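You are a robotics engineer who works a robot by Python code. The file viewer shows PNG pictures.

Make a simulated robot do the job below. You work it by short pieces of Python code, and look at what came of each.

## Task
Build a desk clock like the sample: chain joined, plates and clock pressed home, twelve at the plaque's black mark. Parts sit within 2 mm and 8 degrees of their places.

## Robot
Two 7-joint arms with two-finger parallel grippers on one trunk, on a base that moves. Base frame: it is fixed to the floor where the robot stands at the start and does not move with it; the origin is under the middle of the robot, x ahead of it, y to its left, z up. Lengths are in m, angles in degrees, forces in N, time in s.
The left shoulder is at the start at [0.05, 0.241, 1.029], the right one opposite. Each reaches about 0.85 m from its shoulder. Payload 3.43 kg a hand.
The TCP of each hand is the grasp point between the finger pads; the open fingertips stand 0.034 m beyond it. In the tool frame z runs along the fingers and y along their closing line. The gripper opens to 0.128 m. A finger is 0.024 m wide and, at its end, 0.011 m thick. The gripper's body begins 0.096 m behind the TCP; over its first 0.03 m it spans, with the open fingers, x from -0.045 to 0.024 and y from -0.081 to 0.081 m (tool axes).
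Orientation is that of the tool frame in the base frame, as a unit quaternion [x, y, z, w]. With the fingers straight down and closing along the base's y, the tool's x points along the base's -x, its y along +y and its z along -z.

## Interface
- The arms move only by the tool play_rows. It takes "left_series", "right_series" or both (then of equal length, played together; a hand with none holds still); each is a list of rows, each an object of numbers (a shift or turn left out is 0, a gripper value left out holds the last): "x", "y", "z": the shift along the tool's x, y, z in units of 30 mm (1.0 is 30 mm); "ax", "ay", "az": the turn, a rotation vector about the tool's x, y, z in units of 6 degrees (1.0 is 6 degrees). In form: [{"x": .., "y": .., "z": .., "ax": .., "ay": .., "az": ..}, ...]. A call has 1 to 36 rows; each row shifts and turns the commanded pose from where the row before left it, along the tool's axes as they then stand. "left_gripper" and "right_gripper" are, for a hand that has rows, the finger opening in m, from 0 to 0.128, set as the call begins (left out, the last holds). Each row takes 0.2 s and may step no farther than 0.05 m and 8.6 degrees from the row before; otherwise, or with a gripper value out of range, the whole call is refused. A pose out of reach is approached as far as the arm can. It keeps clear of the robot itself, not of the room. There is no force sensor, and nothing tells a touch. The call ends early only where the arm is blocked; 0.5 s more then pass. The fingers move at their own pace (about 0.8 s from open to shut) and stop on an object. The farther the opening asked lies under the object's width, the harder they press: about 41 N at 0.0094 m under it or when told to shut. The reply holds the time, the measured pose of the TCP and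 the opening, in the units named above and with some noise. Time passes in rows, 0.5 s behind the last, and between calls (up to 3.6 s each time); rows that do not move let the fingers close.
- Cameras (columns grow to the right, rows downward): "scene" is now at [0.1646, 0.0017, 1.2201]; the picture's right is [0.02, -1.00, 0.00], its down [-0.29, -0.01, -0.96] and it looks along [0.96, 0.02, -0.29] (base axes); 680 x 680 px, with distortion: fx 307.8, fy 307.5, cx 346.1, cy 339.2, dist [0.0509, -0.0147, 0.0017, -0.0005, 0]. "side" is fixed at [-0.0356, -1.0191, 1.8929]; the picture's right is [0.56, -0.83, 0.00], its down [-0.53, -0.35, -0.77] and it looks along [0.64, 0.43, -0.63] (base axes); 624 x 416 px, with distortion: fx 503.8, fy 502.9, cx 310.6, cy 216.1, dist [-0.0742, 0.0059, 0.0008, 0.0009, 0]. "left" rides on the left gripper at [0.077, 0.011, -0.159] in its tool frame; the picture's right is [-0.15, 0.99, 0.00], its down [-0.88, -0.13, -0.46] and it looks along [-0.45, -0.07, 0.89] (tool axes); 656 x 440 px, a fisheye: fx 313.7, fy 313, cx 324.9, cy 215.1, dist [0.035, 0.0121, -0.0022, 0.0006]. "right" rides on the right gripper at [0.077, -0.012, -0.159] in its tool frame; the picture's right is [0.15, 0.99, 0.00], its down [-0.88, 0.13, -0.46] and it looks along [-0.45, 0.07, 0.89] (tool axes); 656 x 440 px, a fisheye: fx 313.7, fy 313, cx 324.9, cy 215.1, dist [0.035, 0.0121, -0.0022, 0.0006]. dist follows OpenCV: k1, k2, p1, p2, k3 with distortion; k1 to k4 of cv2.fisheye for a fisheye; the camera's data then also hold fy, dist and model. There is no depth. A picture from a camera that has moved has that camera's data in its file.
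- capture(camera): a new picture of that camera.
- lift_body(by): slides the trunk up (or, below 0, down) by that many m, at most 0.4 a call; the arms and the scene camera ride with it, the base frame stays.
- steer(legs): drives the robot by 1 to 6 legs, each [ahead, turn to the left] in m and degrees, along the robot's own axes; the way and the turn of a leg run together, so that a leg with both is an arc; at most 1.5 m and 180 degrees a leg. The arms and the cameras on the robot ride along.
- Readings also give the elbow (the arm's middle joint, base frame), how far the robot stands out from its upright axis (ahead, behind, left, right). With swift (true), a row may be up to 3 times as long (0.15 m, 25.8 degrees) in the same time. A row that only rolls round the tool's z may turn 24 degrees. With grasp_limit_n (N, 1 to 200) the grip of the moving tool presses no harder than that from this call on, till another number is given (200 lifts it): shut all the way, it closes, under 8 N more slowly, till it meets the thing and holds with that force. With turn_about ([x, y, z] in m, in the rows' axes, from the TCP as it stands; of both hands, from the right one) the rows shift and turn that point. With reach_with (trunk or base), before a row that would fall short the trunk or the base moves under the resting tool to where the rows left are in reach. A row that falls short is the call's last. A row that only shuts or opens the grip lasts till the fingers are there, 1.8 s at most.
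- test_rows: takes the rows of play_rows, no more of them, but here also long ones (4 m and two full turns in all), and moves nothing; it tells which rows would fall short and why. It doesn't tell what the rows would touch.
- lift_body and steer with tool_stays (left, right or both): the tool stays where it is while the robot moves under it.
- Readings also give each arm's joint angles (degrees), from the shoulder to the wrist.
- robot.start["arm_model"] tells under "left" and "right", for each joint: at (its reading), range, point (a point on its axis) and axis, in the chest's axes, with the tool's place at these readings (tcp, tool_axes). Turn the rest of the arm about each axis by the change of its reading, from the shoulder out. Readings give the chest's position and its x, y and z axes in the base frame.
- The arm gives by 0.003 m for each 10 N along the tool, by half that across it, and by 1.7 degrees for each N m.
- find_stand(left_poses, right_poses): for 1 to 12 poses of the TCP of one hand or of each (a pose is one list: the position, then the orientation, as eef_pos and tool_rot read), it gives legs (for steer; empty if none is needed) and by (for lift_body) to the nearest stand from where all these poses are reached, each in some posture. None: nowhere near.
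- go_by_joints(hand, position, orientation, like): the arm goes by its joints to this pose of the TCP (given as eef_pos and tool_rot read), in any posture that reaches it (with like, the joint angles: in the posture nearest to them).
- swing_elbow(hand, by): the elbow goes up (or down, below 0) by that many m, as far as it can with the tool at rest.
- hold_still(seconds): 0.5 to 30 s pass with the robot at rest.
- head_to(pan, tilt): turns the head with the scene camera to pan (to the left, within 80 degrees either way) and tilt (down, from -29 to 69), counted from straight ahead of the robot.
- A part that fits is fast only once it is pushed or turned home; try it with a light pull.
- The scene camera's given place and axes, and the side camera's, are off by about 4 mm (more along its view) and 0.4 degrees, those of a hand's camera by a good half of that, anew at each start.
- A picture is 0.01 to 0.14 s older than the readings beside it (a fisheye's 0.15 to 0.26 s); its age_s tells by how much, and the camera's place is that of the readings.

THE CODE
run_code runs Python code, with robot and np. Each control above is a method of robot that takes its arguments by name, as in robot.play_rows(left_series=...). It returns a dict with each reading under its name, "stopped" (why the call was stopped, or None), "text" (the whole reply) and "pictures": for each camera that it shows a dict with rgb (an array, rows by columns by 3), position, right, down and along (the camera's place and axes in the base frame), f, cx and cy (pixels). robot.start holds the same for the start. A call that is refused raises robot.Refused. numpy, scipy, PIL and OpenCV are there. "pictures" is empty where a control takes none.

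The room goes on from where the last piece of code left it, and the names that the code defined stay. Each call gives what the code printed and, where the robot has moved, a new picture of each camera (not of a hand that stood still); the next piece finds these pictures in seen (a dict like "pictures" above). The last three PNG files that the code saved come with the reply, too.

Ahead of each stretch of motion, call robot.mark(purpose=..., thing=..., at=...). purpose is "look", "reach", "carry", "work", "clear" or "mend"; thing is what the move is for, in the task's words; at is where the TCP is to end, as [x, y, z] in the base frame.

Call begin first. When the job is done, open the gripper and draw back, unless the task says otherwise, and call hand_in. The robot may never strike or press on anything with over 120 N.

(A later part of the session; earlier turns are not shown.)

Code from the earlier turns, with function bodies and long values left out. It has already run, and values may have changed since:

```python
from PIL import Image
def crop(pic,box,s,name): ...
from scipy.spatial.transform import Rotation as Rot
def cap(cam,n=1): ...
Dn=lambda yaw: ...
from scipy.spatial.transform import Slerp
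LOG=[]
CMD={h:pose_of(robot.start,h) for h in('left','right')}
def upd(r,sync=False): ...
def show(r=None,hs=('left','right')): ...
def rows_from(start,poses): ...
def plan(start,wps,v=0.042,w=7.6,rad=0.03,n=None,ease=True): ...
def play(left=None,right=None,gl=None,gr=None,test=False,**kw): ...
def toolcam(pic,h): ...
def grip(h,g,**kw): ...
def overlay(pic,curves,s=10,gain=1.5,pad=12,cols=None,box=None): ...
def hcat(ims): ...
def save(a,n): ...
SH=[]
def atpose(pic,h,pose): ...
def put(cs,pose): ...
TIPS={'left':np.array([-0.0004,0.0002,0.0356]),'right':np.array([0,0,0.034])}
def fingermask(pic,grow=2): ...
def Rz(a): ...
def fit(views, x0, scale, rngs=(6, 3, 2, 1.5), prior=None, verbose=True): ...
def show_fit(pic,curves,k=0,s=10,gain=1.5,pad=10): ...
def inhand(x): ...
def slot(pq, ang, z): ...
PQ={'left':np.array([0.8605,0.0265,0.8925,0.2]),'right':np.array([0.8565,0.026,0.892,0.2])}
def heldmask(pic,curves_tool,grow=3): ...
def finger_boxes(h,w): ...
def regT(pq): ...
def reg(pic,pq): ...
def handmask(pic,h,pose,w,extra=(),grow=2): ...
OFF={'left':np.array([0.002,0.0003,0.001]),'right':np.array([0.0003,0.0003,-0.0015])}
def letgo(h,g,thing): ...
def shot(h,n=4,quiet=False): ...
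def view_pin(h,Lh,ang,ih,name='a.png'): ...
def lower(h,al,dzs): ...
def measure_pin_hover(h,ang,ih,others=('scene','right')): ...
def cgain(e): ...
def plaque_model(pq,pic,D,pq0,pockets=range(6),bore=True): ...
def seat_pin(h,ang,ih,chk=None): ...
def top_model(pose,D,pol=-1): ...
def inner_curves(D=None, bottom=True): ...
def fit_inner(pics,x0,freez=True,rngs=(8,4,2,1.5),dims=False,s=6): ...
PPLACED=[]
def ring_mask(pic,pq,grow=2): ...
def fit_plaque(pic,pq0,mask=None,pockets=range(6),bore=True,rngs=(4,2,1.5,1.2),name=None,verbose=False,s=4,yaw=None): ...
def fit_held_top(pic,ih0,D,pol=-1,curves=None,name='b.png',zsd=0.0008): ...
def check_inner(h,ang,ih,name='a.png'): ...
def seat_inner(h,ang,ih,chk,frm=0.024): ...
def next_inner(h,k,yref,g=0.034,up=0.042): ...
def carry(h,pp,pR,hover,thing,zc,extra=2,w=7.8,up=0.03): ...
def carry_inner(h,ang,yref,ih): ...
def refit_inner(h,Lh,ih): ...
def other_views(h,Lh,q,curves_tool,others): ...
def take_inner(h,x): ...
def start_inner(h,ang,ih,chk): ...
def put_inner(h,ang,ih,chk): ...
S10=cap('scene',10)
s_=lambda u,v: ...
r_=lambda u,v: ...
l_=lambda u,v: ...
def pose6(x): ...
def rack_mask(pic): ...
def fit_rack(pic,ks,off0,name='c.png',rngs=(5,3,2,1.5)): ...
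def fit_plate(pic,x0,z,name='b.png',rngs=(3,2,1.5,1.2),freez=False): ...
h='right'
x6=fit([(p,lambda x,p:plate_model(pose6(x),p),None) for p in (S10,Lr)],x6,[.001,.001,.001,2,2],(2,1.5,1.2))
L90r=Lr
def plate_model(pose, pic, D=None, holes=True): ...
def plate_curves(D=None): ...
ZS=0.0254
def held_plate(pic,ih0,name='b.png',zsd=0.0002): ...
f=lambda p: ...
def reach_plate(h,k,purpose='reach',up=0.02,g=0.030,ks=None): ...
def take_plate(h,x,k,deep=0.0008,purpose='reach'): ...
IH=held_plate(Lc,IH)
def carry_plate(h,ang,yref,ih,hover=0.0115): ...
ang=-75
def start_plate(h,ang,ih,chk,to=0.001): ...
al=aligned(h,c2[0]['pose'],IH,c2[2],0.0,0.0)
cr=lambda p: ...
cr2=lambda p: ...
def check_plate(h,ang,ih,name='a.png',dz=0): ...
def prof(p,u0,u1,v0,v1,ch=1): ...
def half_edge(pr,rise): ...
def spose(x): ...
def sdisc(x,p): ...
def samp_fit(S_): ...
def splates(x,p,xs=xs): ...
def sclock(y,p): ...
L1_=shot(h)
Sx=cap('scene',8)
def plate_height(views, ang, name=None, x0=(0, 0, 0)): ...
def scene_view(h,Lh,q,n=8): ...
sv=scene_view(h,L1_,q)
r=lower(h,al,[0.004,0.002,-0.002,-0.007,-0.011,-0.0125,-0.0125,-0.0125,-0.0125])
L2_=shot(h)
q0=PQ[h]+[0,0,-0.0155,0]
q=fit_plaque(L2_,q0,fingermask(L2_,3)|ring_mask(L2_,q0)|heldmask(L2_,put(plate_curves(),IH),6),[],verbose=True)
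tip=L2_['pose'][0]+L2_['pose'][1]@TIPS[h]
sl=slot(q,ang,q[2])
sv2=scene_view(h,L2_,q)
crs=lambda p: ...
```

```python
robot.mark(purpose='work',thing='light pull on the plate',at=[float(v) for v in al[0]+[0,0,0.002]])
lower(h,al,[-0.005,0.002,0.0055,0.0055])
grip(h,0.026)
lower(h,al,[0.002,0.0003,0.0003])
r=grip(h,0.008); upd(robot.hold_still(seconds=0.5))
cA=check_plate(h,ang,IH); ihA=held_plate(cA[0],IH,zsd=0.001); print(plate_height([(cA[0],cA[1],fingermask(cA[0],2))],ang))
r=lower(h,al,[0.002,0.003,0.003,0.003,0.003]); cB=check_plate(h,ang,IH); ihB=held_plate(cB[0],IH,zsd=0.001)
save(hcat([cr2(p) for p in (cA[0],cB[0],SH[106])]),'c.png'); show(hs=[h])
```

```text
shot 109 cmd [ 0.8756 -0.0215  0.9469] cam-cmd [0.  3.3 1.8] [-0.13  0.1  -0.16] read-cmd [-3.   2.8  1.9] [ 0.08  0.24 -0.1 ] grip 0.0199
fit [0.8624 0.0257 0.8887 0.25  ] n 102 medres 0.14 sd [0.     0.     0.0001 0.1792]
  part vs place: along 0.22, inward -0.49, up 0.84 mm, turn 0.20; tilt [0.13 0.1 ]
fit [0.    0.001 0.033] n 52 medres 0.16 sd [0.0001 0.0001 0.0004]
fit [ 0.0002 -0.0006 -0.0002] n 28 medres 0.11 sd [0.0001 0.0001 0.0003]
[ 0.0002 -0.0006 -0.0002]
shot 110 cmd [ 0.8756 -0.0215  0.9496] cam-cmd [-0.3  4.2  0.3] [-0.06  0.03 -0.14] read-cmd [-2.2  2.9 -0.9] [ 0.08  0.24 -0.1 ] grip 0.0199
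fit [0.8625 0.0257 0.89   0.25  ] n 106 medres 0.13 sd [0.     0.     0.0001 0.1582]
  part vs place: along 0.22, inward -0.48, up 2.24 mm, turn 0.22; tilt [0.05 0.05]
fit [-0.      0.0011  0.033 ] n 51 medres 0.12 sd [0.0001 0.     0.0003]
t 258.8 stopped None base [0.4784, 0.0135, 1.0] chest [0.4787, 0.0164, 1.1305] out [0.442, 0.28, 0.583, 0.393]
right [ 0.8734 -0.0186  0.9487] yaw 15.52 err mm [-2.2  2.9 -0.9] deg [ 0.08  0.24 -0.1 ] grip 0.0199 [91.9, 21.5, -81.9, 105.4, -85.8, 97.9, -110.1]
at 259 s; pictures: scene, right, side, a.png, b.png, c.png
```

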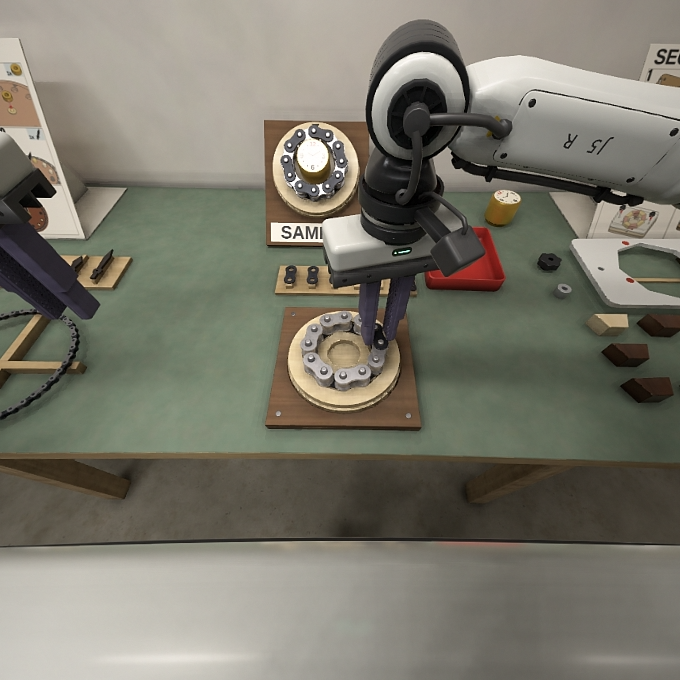

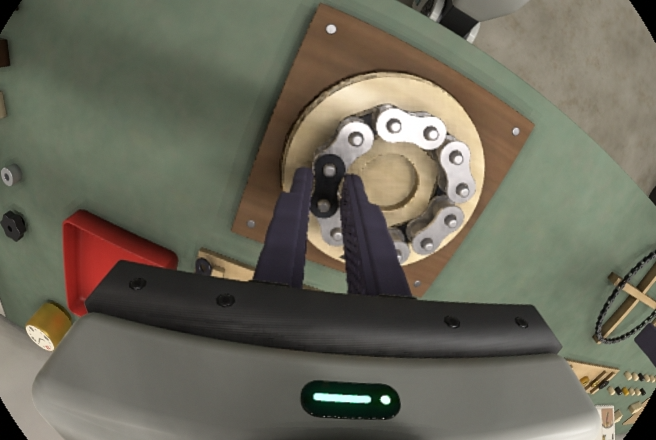

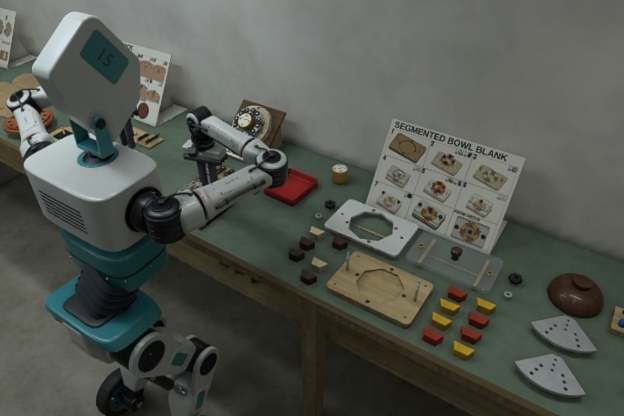

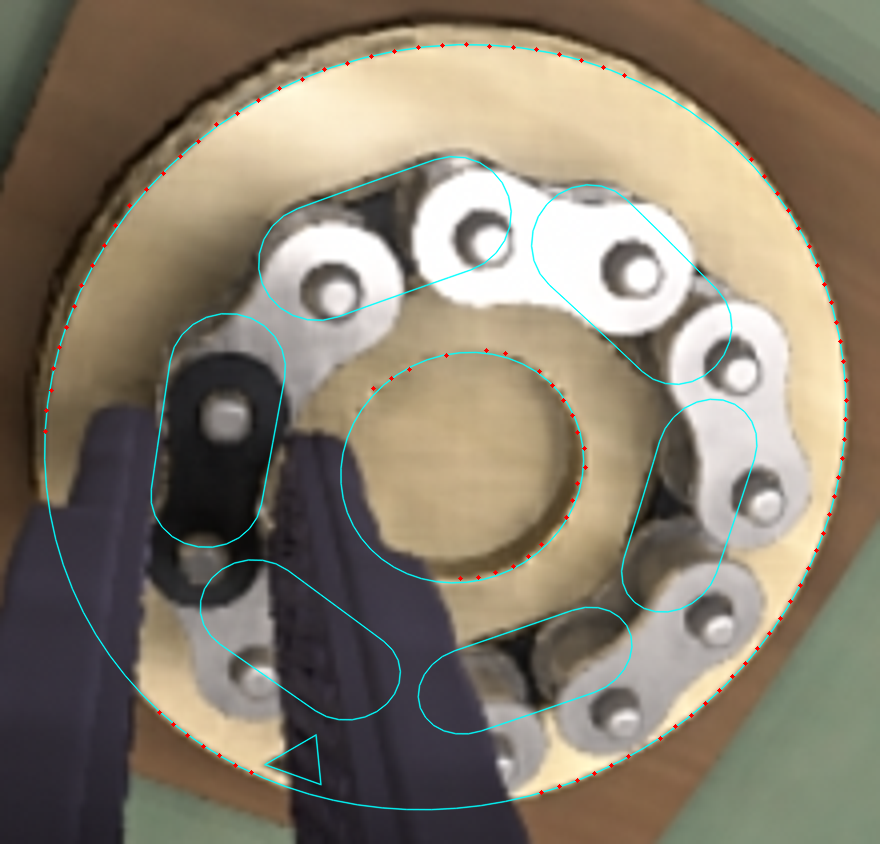

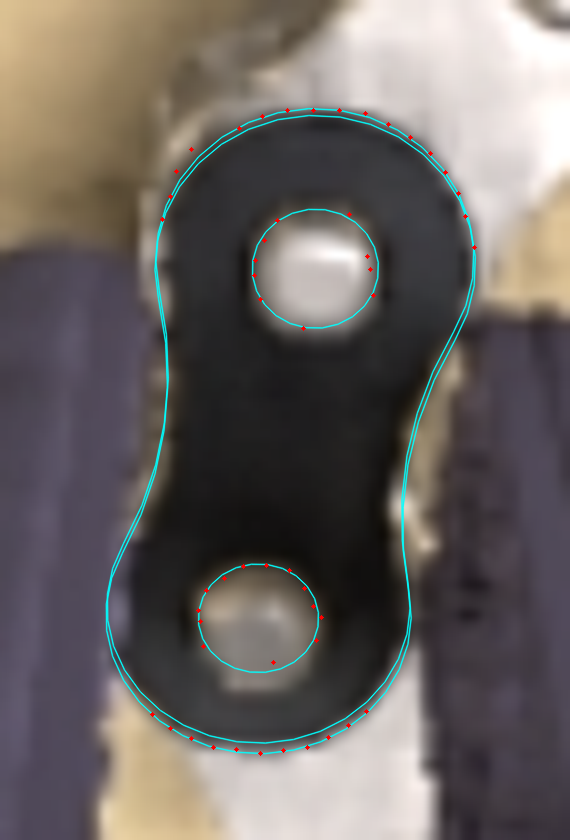

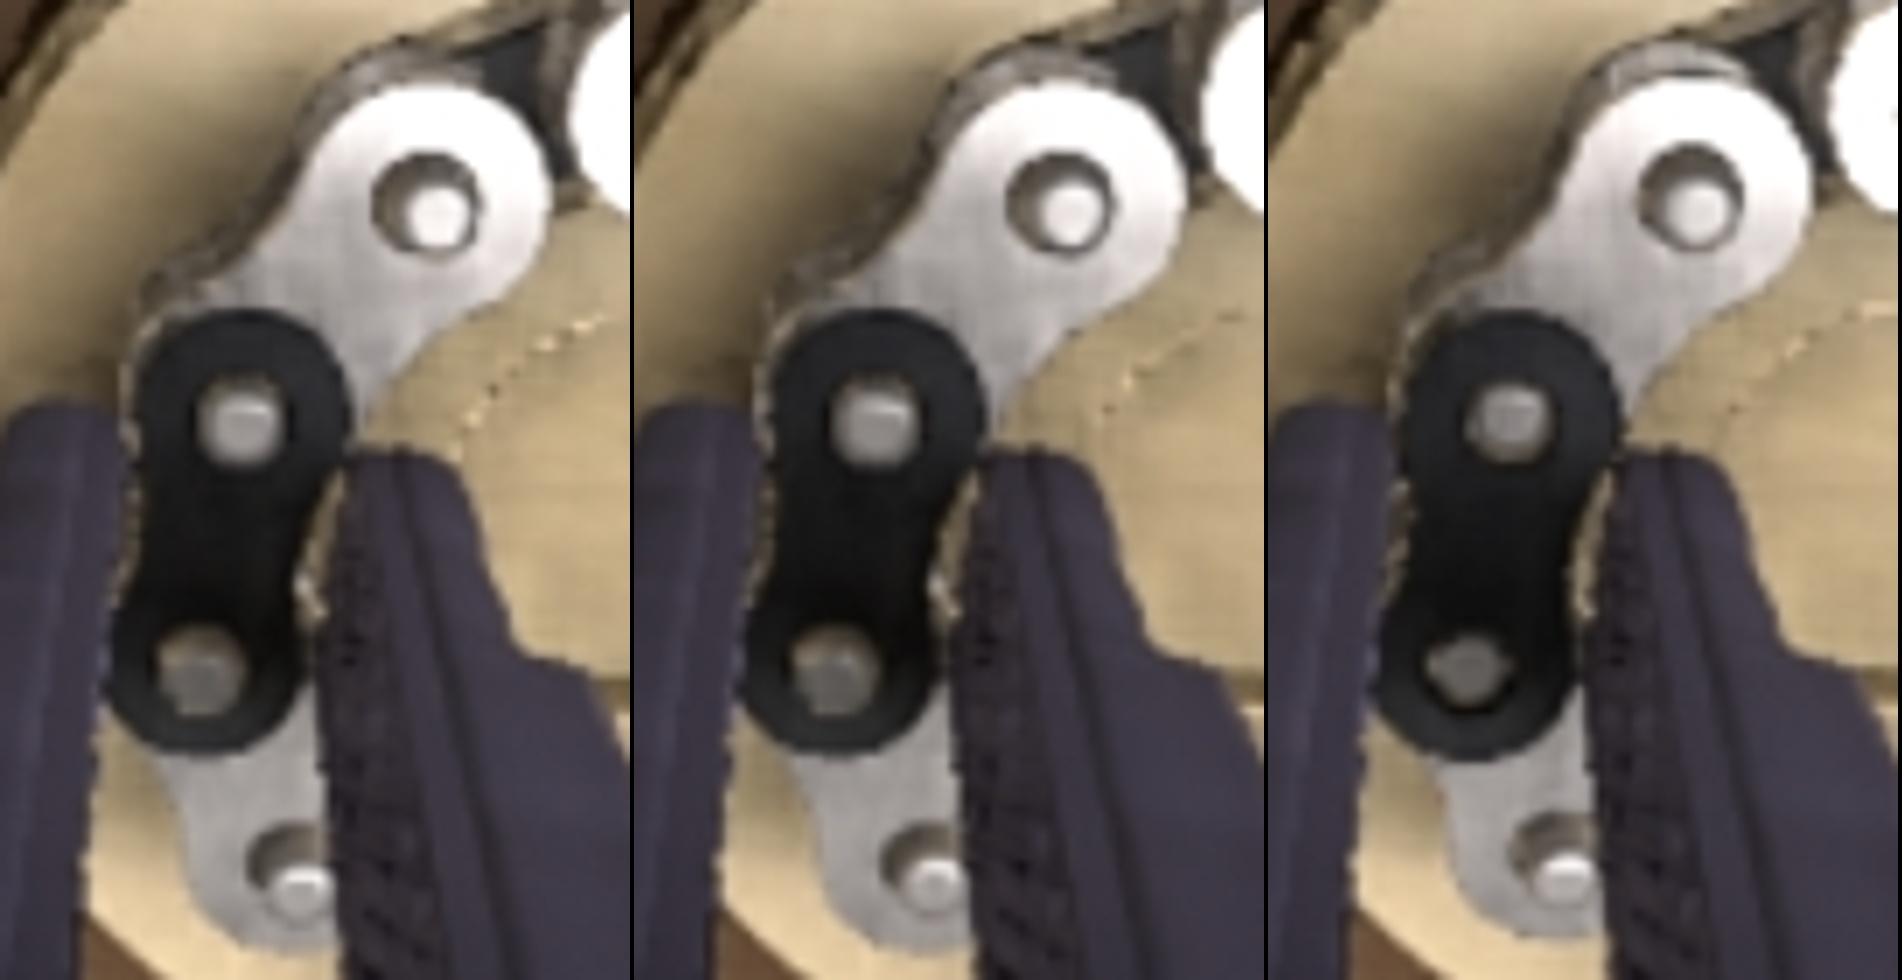

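```python
robot.mark(purpose='work',thing='plate',at=[float(v) for v in al[0]])
lower(h,al,[0.001,-0.0005,-0.0005])
letgo(h,0.028,'plate'); PPLACED.append(-75)
Ln=shot('left',8); Ln=atpose(Ln,'left',Ln['camp'])
offL=fit([(Ln,lambda x,p:plate_model(pose6(x6+np.r_[x,0,0]),p,holes=False),None)],[0,0,0],[.001]*3,(2,1.5),prior=[.003]*3)
o99=fit_rack(SH[99],[0,1,2],OFF[h],name=None); R99=dict(SH[99]); R99['position']=SH[99]['position']-o99
x6=fit([(p,lambda x,p:plate_model(pose6(x),p),None) for p in (S10,L90r)],x6,[.001,.001,.001,2,2],(2,1.5,1.2))
fm=fingermask(SH[99],2)
x3=fit([(R99,lambda x,p:plate_model(pose6(x),p),lambda x,p:fm)],[1.043,-0.007,x6[2],0,x6[4]],[.001,.001,.001,2,2],(4,2,1.5,1.2),prior=[1,1,.0005,2,2])
a=show_fit(R99,put(plate_curves(),pose6(x3)),s=10,gain=1.4,pad=14)
Ln2=dict(Ln); Ln2['position']=Ln['position']-offL
save(hcat([a,overlay(Ln2,put(plate_curves(),pose6(x3))+put(plate_curves(),pose6(x6)),s=12,gain=1.4,pad=10)]),'a.png')
Sx=cap('scene',8); crop(Sx,(330,250,430,310),12,'b.png')
```

```text
shot 111 cmd [0.854  0.3344 1.02  ] cam-cmd [-1.2  1.2 -3.3] [0.06 0.14 0.53] read-cmd [-0.8  2.3 -2.9] [0.11 0.12 0.45] grip 0.0243
fit [ 0.0031 -0.0035 -0.    ] n 62 medres 0.15 sd [0.0015 0.0024 0.0017]
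fit [ 0.0027 -0.001  -0.0009] n 270 medres 0.16 sd [0.0001 0.0001 0.0001]
fit [ 1.0272 -0.0893  0.8716  0.1146 22.5872] n 164 medres 0.18 sd [0.0001 0.0001 0.0002 0.2085 0.6039]
fit [ 1.0434 -0.0052  0.8717 -0.125  22.3768] n 13 medres 0.26 sd [0.0004 0.0006 0.0007 2.6473 2.6693]
at 260 s; pictures: scene, right, side, a.png, b.png
```

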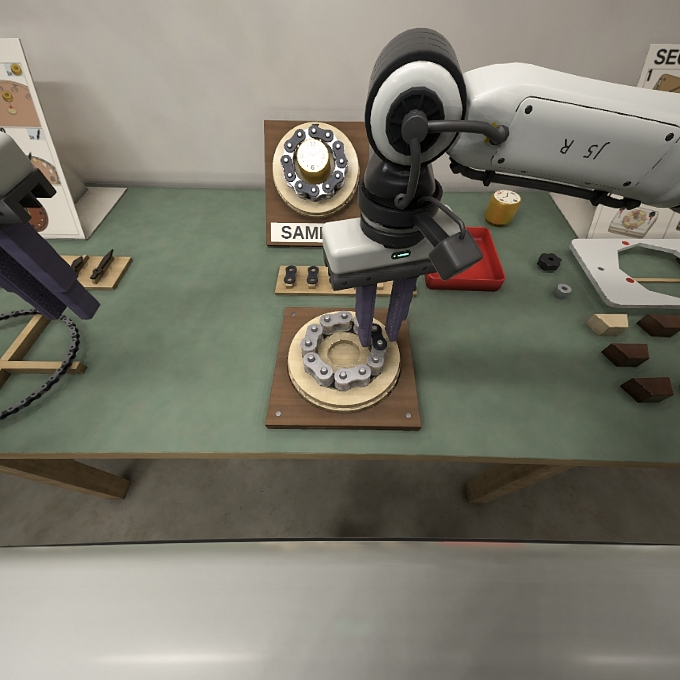

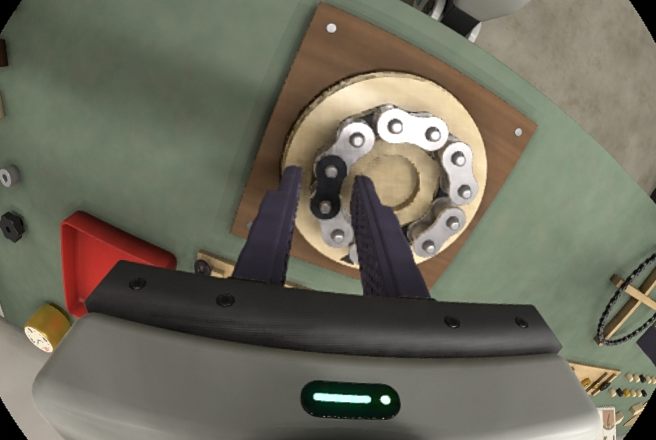

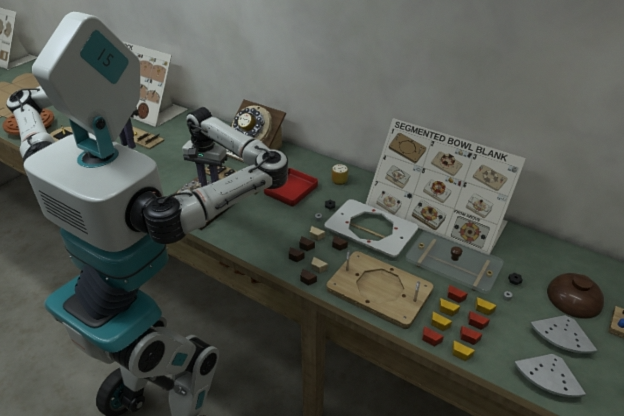

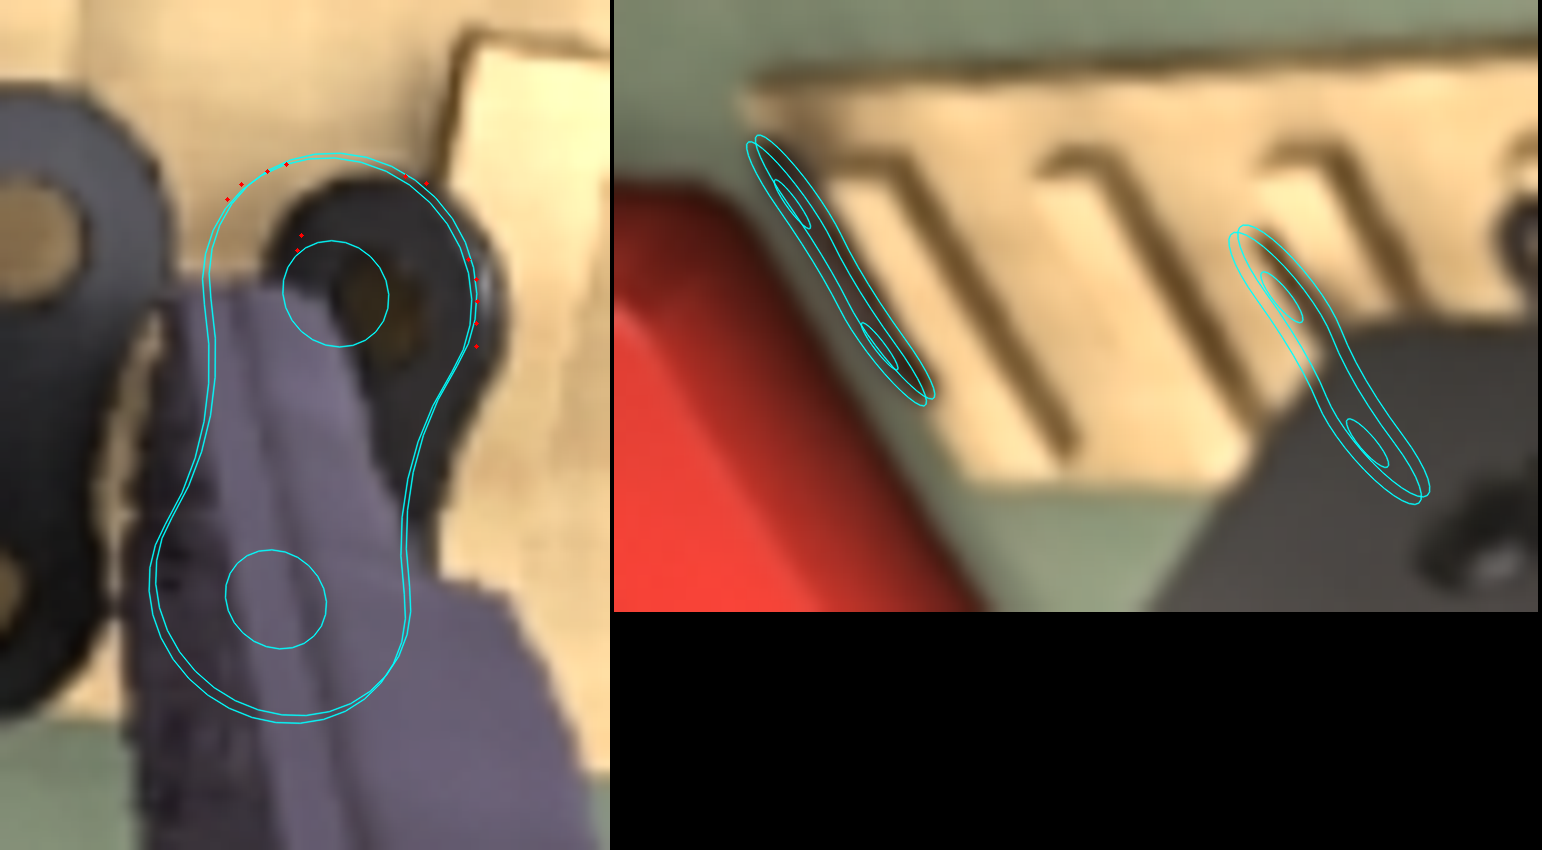

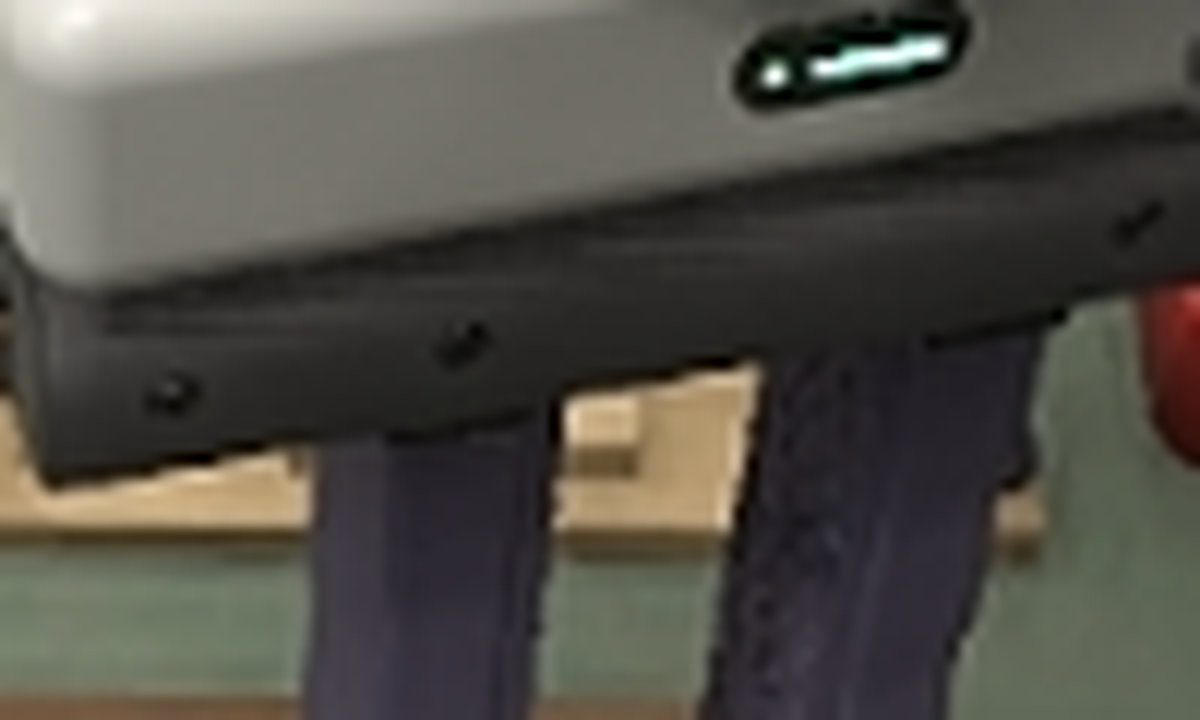

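```python
show(); print([ (l['t'],l['right_grip_width']) for l in LOG[-14:]])
def lean(x,ys,zb=0.865):   # x, tilt: plate leaning on the block's -y side at ys
    th=np.radians(x[1]); yl=ys-0.008/np.tan(th); s=0.0099
    return pose6([x[0],yl+s*np.cos(th)-0.0032*np.sin(th),zb+s*np.sin(th)+0.0032*np.cos(th),0,x[1]])
for t0 in (30,36,42):
    y=fit([(R99,lambda x,p:plate_model(lean(x,0.0015),p),lambda x,p:fm)],[1.043,t0],[.001,2],(3,2,1.5,1.2))
ps=lean(y,0.0015); x3=np.r_[ps[0],0,y[1]]; print(x3)
a=show_fit(R99,put(plate_curves(),pose6(x3)),s=10,gain=1.4,pad=14)
save(hcat([a,overlay(Ln2,put(plate_curves(),pose6(x3))+put(plate_curves(),pose6(x6)),s=12,gain=1.4,pad=10)]),'a.png')
y5=fit([(p,lambda x,p:plate_model(lean(x,-0.0785),p),None) for p in (S10,L90r)],[1.027,23],[.001,2],(2,1.5,1.2)); print(lean(y5,-0.0785)[0])
```

```text
t 260.3 stopped None base [0.4784, 0.0135, 1.0] chest [0.4785, 0.0164, 1.1305] out [0.442, 0.28, 0.583, 0.393]
left [0.8532 0.3367 1.0171] yaw 1.15 err mm [-0.8  2.3 -2.9] deg [0.11 0.12 0.45] grip 0.0243 [108.3, 67.6, -87.7, 115.4, 104.9, -104.4, 49.9]
right [ 0.874  -0.0178  0.9453] yaw 15.52 err mm [-1.6  3.7 -0.8] deg [ 0.08  0.24 -0.1 ] grip 0.0281 [91.6, 21.5, -82.2, 105.4, -86.3, 97.7, -110.1]
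[(249.8, 0.0201), (250.5, 0.0259), (251.3, 0.0259), (251.8, 0.0121), (252.3, 0.0121), (254.2, 0.0121), (255.2, 0.0121), (255.7, 0.0261), (256.4, 0.0261), (257.2, 0.0199), (257.7, 0.0199), (258.8, 0.0199), (259.5, 0.0199), (260.3, 0.0281)]
fit [ 1.043  30.1808] n 13 medres 0.29 sd [0.0003 0.4991]
fit [ 1.0435 39.8199] n 28 medres 0.22 sd [0.0001 0.468 ]
fit [ 1.0435 39.8207] n 28 medres 0.22 sd [0.0001 0.4683]
[ 1.0435 -0.0025  0.8738  0.     39.8207]
fit [ 1.0271 23.2443] n 164 medres 0.17 sd [0.     0.0487]
[ 1.0271 -0.0893  0.8718]
at 260 s; pictures: a.png
```

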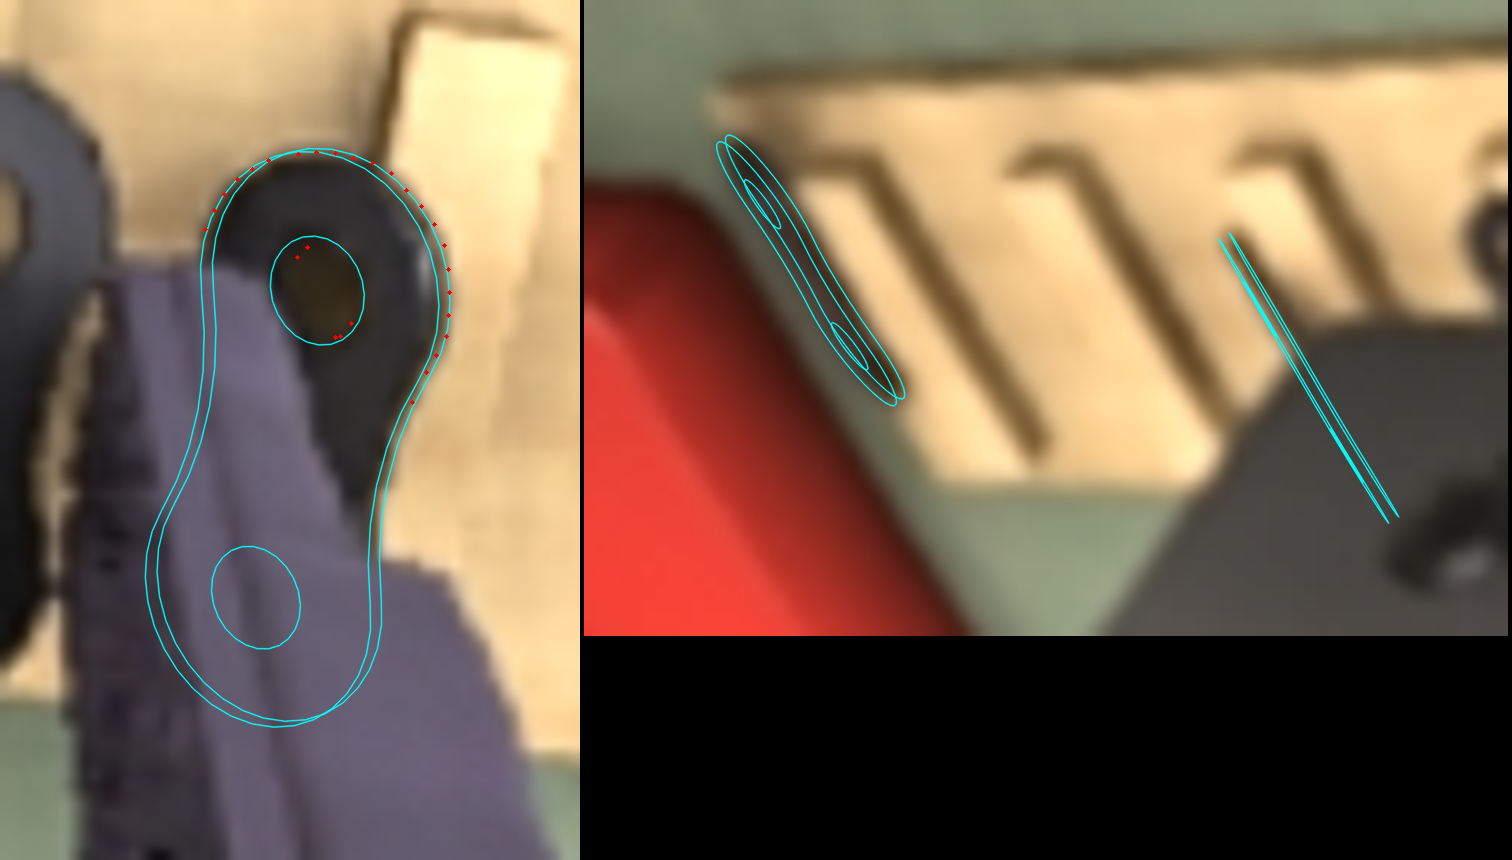

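```python
h='right'; ZH=0.0332
IHE=inhand([-0.0055,0.0011,ZH,0]); IHE=(IHE[0],Dn(-90).T)
def hand_for(pose,ih,back=0):
    R=pose[1]@ih[1].T; return pose[0]-R@ih[0]+pose[1][:,2]*back,R
pl=pose6(x3); pl=(pl[0]+np.array([0.0025,-0.002,-0.001]),pl[1])
hv=hand_for(pl,IHE,0.011); pre=hand_for(pl,IHE,0.04); gp=hand_for(pl,IHE,0)
p0,R0=CMD[h]; Rm=Slerp([0,1],Rot.from_matrix([R0,hv[1]]))
wps=[(p0+[0,0,0.025],R0),((p0+pre[0])/2+[0,0,0.035],Rm(0.5).as_matrix()),(pre[0]+[0,0,0.004],Rm(0.93).as_matrix()),hv]
p_=plan(CMD[h],wps,w=8.0,rad=0.02); p_+=[p_[-1]]*5
r=robot.test_rows(right_series=rows_from(CMD[h],p_+[gp])); print(len(p_),r['text'])
low=[min((b_@R.T+p)[:,2].min() for b_ in finger_boxes(h,0.054)) for p,R in p_]; print(np.round(low,3)); print(np.round([p for p,R in p_],3)[:, :2].T)
if 'every row is in reach' in r['text']:
    robot.mark(purpose='mend',thing='plate',at=[float(v) for v in gp[0]])
    play(right=p_[:2]); r=play(right=p_[2:],gr=0.054); show(hs=[h]); print(r['right_elbow']); Lp=shot(h); crop(Lp,(220,0,440,260),4,'a.png')
```

```text
21 every row is in reach
[0.933 0.935 0.934 0.933 0.932 0.931 0.931 0.93  0.926 0.921 0.915 0.91  0.906 0.9   0.886 0.876 0.876 0.876 0.876 0.876 0.876]
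[[ 0.878  0.886  0.898  0.91   0.922  0.934  0.946  0.958  0.972  0.986  1.     1.014  1.028  1.04   1.045  1.045  1.045  1.045  1.045  1.045  1.045]
 [-0.022 -0.023 -0.025 -0.027 -0.029 -0.03  -0.032 -0.034 -0.036 -0.038 -0.04  -0.042 -0.045 -0.045 -0.036 -0.029 -0.029 -0.029 -0.029 -0.029 -0.029]]
t 265.0 stopped None base [0.4784, 0.0135, 1.0] chest [0.4779, 0.0166, 1.1266] out [0.627, 0.28, 0.583, 0.454]
right [ 1.0428 -0.0257  0.9112] yaw -90.00 err mm [-2.1  2.9  0.9] deg [ 0.02  0.   -0.  ] grip 0.0542 [78.1, 31.1, -76.5, 73.5, -71.0, 68.1, -53.1]
[0.8062, -0.3616, 1.0744]
shot 112 cmd [ 1.0449 -0.0286  0.9103] cam-cmd [-3.3  5.2  1.1] [0.06 0.09 0.08] read-cmd [-2.1  2.9  0.9] [ 0.02  0.   -0.  ] grip 0.0542
at 265 s; pictures: scene, right, side, a.png
```

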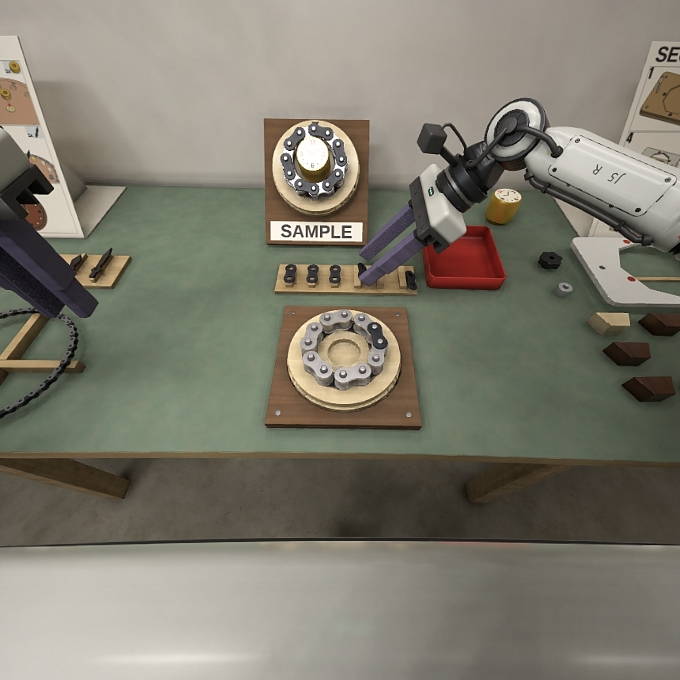

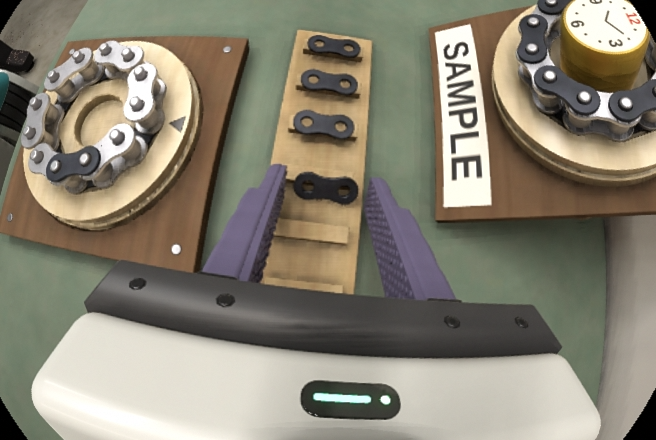

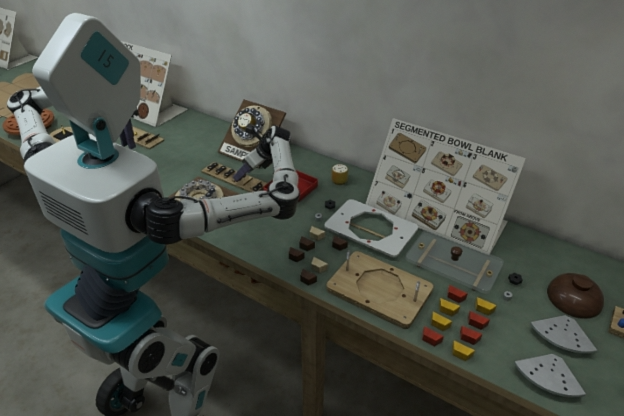

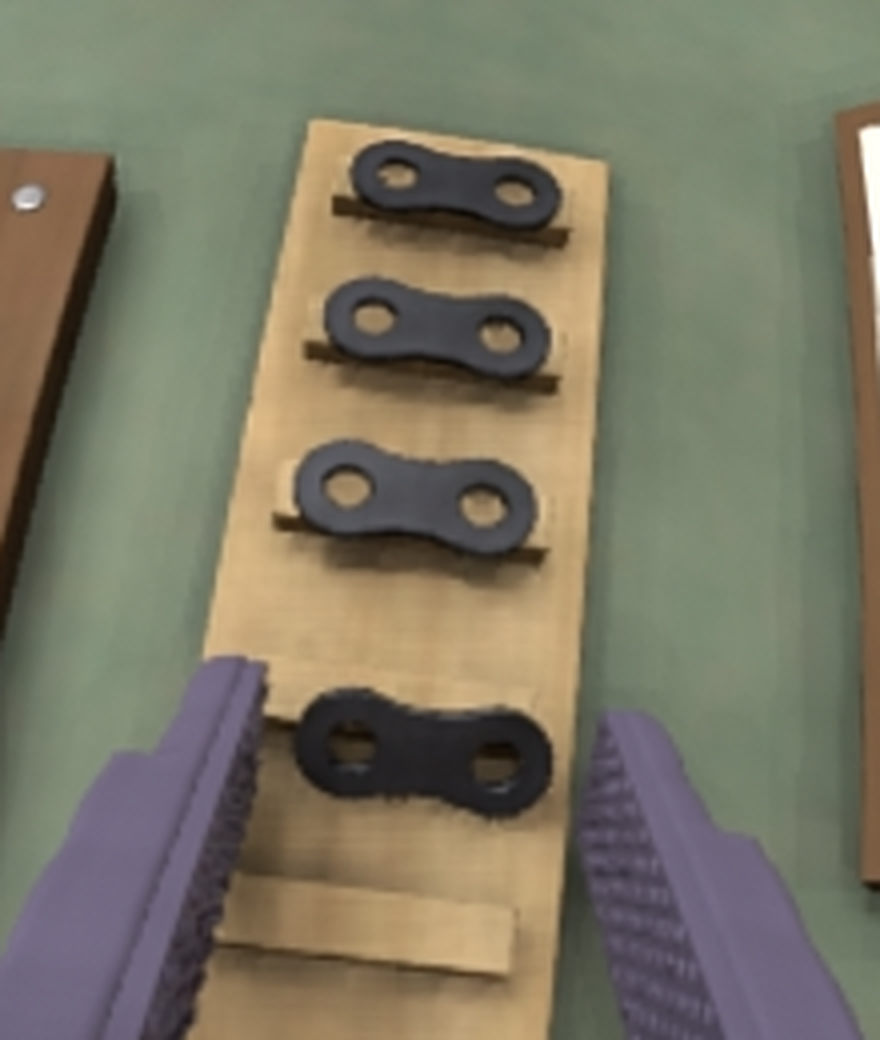

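```python
_pm0=plate_model
def plate_model(pose,pic,D=None,holes=True):
    P3,N3,po=_pm0(pose,pic,D,holes); return P3,np.c_[N3,np.tile(pose[1][:,2],(len(N3),1))],po
off=fit_rack(Lp,[0,1,2],[0.0025,-0.002,-0.001],name='c.png',rngs=(5,3,2,1.5,1.2))
Lr=dict(Lp); Lr['position']=Lp['position']-off; fmL=fingermask(Lp,2)
ya=fit([(Lr,lambda x,p:plate_model(lean(x,0.0015),p),lambda x,p:fmL)],[1.0435,39.8],[.001,2],(3,2,1.5,1.2)); print(lean(ya,0.0015)[0])
yb=fit([(Lr,lambda x,p:plate_model(pose6(x),p),lambda x,p:fmL)],list(x3)+[0],[.001]*3+[2]*3,(3,2,1.5,1.2))
yc=fit([(Lr,lambda x,p:plate_model(pose6(x),p),lambda x,p:fmL),(R99,lambda x,p:plate_model(pose6(x),p),lambda x,p:fm)],list(x3),[.001]*3+[2]*2,(3,2,1.5,1.2))
save(show_fit(Lr,put(plate_curves(),pose6(yc)),s=12,gain=1.3),'a.png')
for y in (np.r_[lean(ya,0.0015)[0],0,ya[1]],yb,yc):
    ps=pose6(y); print(np.round(Lp['pose'][1].T@(ps[0]+off-Lp['pose'][0])*1000,2), np.round(np.degrees(Rot.from_matrix(Lp['pose'][1].T@ps[1]@IHE[1].T).as_rotvec()),2))
```

```text
fit [ 0.0027 -0.0023  0.0005] n 272 medres 0.19 sd [0.     0.0001 0.0002]
fit [ 1.0434 40.0251] n 77 medres 0.24 sd [0.0001 0.2574]
[ 1.0435 -0.0025  0.8738]
fit [ 1.0433 -0.0021  0.8725 -0.6781 39.8789 -2.9574] n 77 medres 0.17 sd [0.0001 0.0002 0.0006 0.6016 1.171  2.0424]
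fit [ 1.0435 -0.0023  0.8732  0.1172 40.7521] n 106 medres 0.20 sd [0.0001 0.0001 0.0004 0.2331 0.8281]
[-4.79  1.42 42.82] [-0.12  0.14  0.  ]
[-5.31  1.32 44.09] [-2.82 -0.02 -1.37]
[-5.08  1.48 43.42] [-0.04  0.87 -0.09]
at 265 s; pictures: c.png, a.png
```

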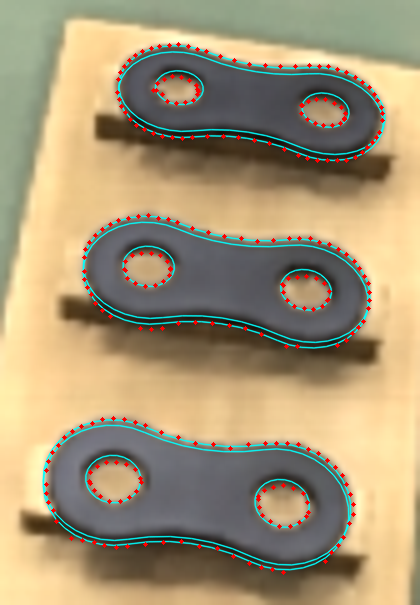

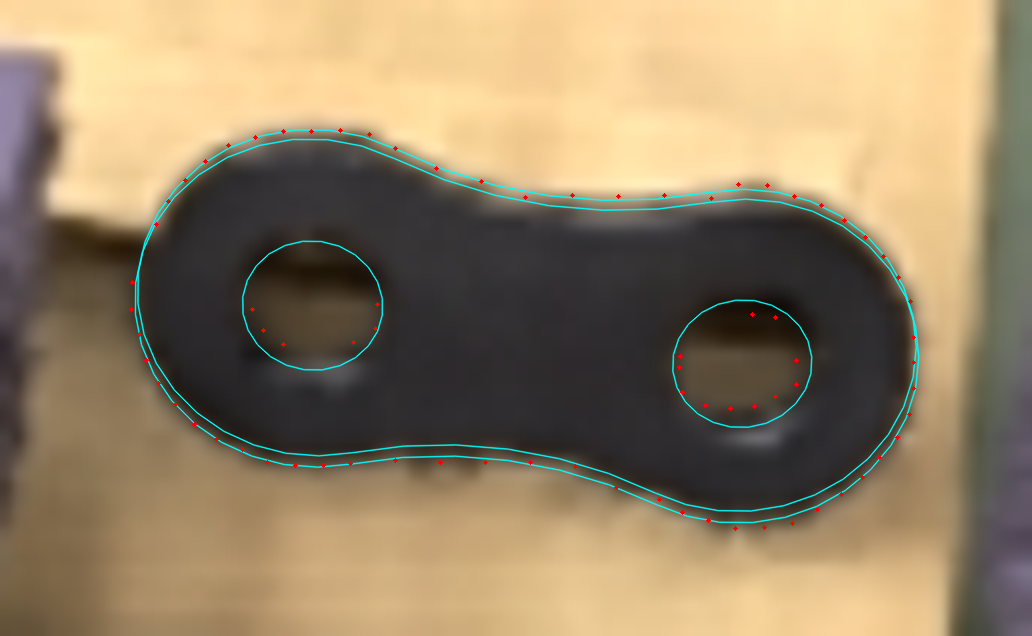

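```python
def tool_step(h,d,fr=(0.3,0.7,1,1,1,1,1)):
    p,R=CMD[h]; return play(**{h:[(p+R@np.array(d)*f,R) for f in fr]})
def lean_in_tool(pic,x3,off0,ks):
    off=fit_rack(pic,ks,off0,name=None,rngs=(3,2,1.5,1.2)); ps=pose6(x3); pt=pic['pose'][1].T@(ps[0]+off-pic['pose'][0]); return off,pt
x3=np.array([1.0435,-0.0023,0.8733,0,40.2])
robot.mark(purpose='mend',thing='plate',at=[float(v) for v in CMD[h][0]+CMD[h][1]@[0,0,0.0103]])
tool_step(h,[0.0002,0.0003,0.0102]); La=shot(h)
off,pt=lean_in_tool(La,x3,off,[0,1,2]); print('plate in tool',pt*1000)
def held_plate(pic,ih0,name='b.png',zsd=0.0002,free=False):
    T=toolcam(pic,pic['h']); fm=fingermask(pic,2); ps=lambda x:(np.array(x[:3]),ih0[1]@Rz(x[3]) if free else ih0[1])
    x=fit([(T,lambda x,p:plate_model(ps(x),p),lambda x,p:fm)],list(ih0[0])+[0]*free,[.001]*3+[2]*free,(2.5,1.5,1.2),prior=[1,1,zsd]+[10]*free)
    if name: save(show_fit(T,put(plate_curves(),ps(x)),s=10,gain=1.4),name)
    return ps(x)
ih=held_plate(La,(pt,IHE[1]),zsd=0.001)
if abs(pt[2]-0.0331)<0.0005:
    r=grip(h,0.034); upd(robot.hold_still(seconds=0.5)); Lb=shot(h); IH=held_plate(Lb,(pt,IHE[1]),free=True); crop(Lb,(270,130,390,230),8,'a.png')
```

```text
shot 113 cmd [ 1.0452 -0.0219  0.9026] cam-cmd [-1.7  3.5  1. ] [-0.02  0.18  0.14] read-cmd [-1.9  4.   0.5] [ 0.02  0.   -0.  ] grip 0.054
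fit [ 0.0021 -0.002   0.0003] n 276 medres 0.20 sd [0.0001 0.0001 0.0002]
plate in tool [-5.0128  0.6139 33.5789]
fit [-0.0052  0.0008  0.0339] n 84 medres 0.19 sd [0.0002 0.0001 0.0004]
shot 114 cmd [ 1.0452 -0.0219  0.9026] cam-cmd [-1.7  3.4  0.9] [-0.04  0.17  0.15] read-cmd [-1.9  3.9  0.4] [ 0.02  0.   -0.  ] grip 0.0445
fit [-0.005   0.0011  0.0335 -0.1319] n 66 medres 0.24 sd [0.0001 0.0001 0.0003 0.3626]
at 268 s; pictures: scene, right, side, b.png, a.png
```

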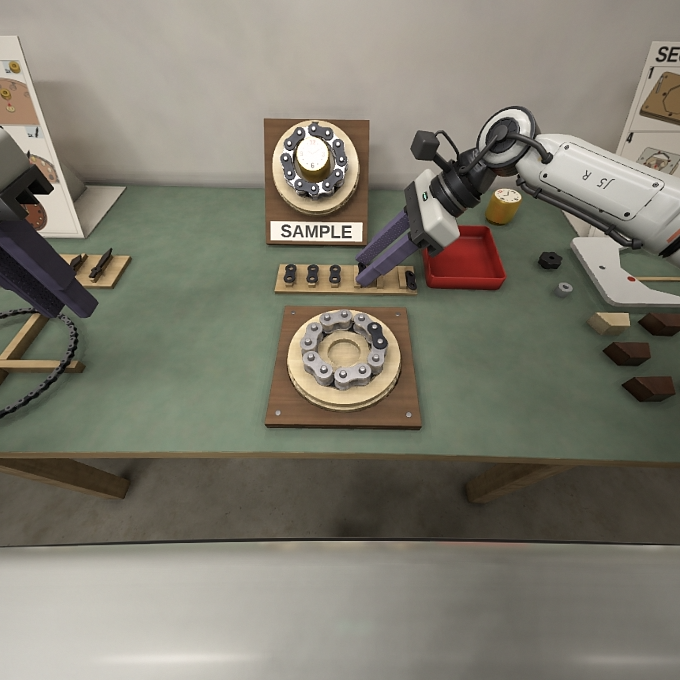

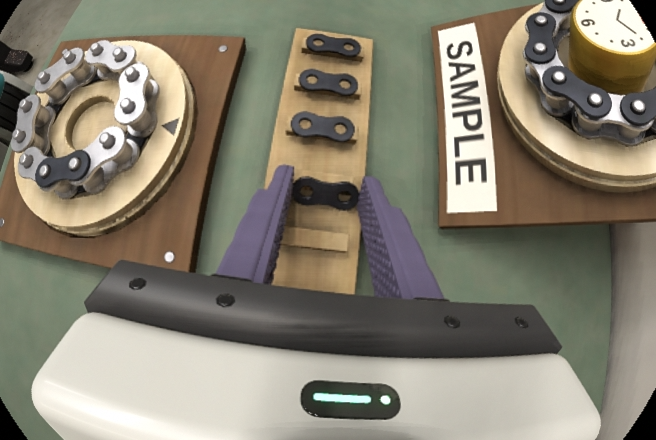

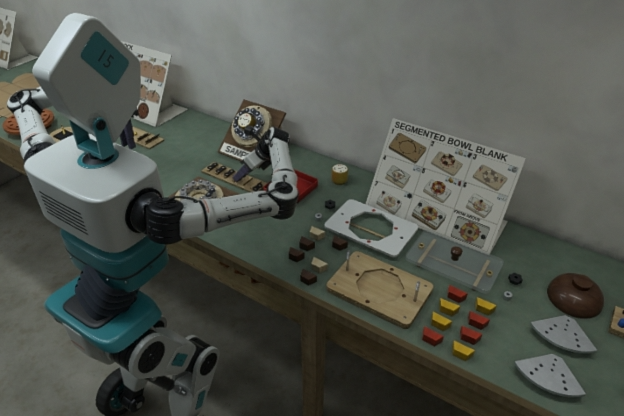

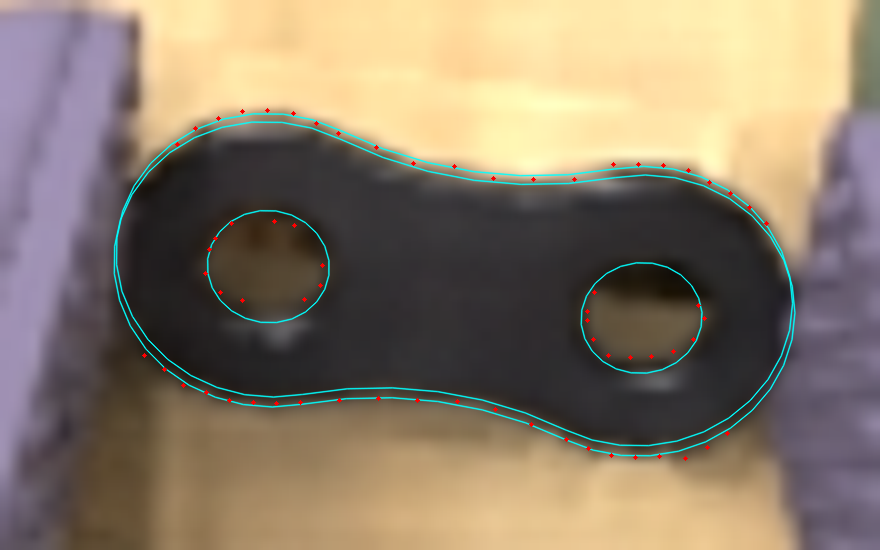

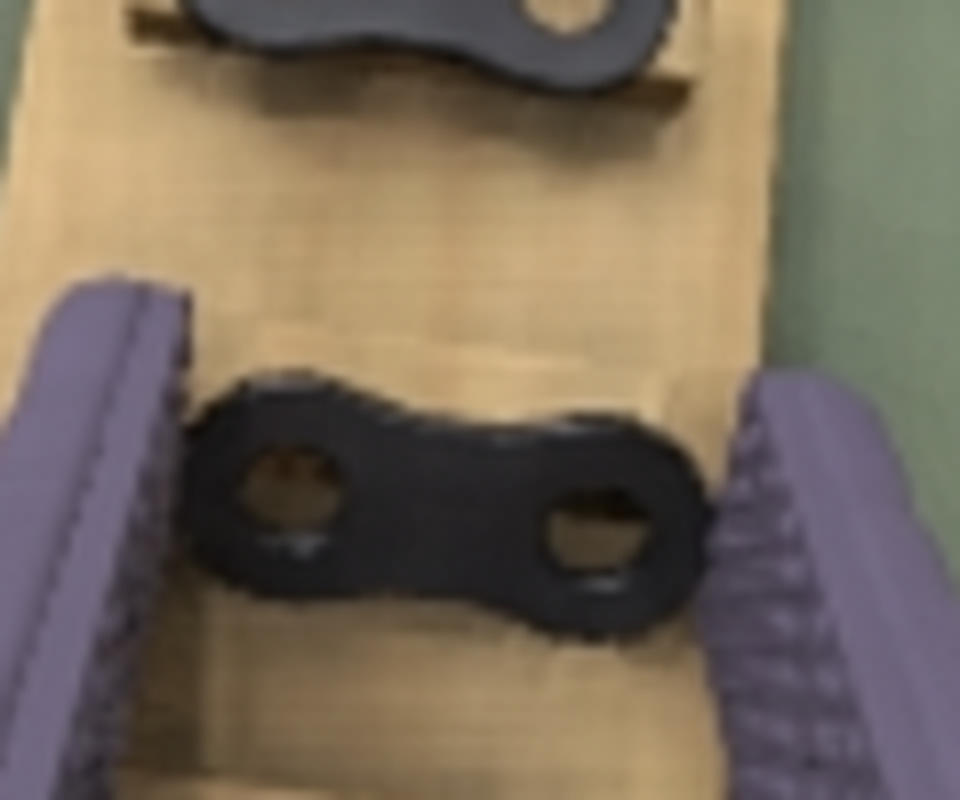

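```python
ang=45
robot.mark(purpose='carry',thing='plate onto two pins',at=[0.896,0.064,0.948])
p,R=CMD[h]; r=play(right=[(p+np.array([0,-0.25,1])*d,R) for d in (0.0015,0.005,0.011,0.018,0.018,0.018)]); Lc=shot(h); IH1=held_plate(Lc,IH,free=True); crop(Lc,(270,130,390,230),8,'a.png')
```

```text
shot 115 cmd [ 1.0452 -0.0264  0.9206] cam-cmd [-2.7  3.2  0.8] [0.   0.14 0.13] read-cmd [-2.2  3.6  0.8] [ 0.02  0.   -0.  ] grip 0.0445
fit [-0.0049  0.001   0.0335  0.0591] n 76 medres 0.23 sd [0.0001 0.0001 0.0002 0.2636]
at 269 s; pictures: scene, right, side, b.png, a.png
```

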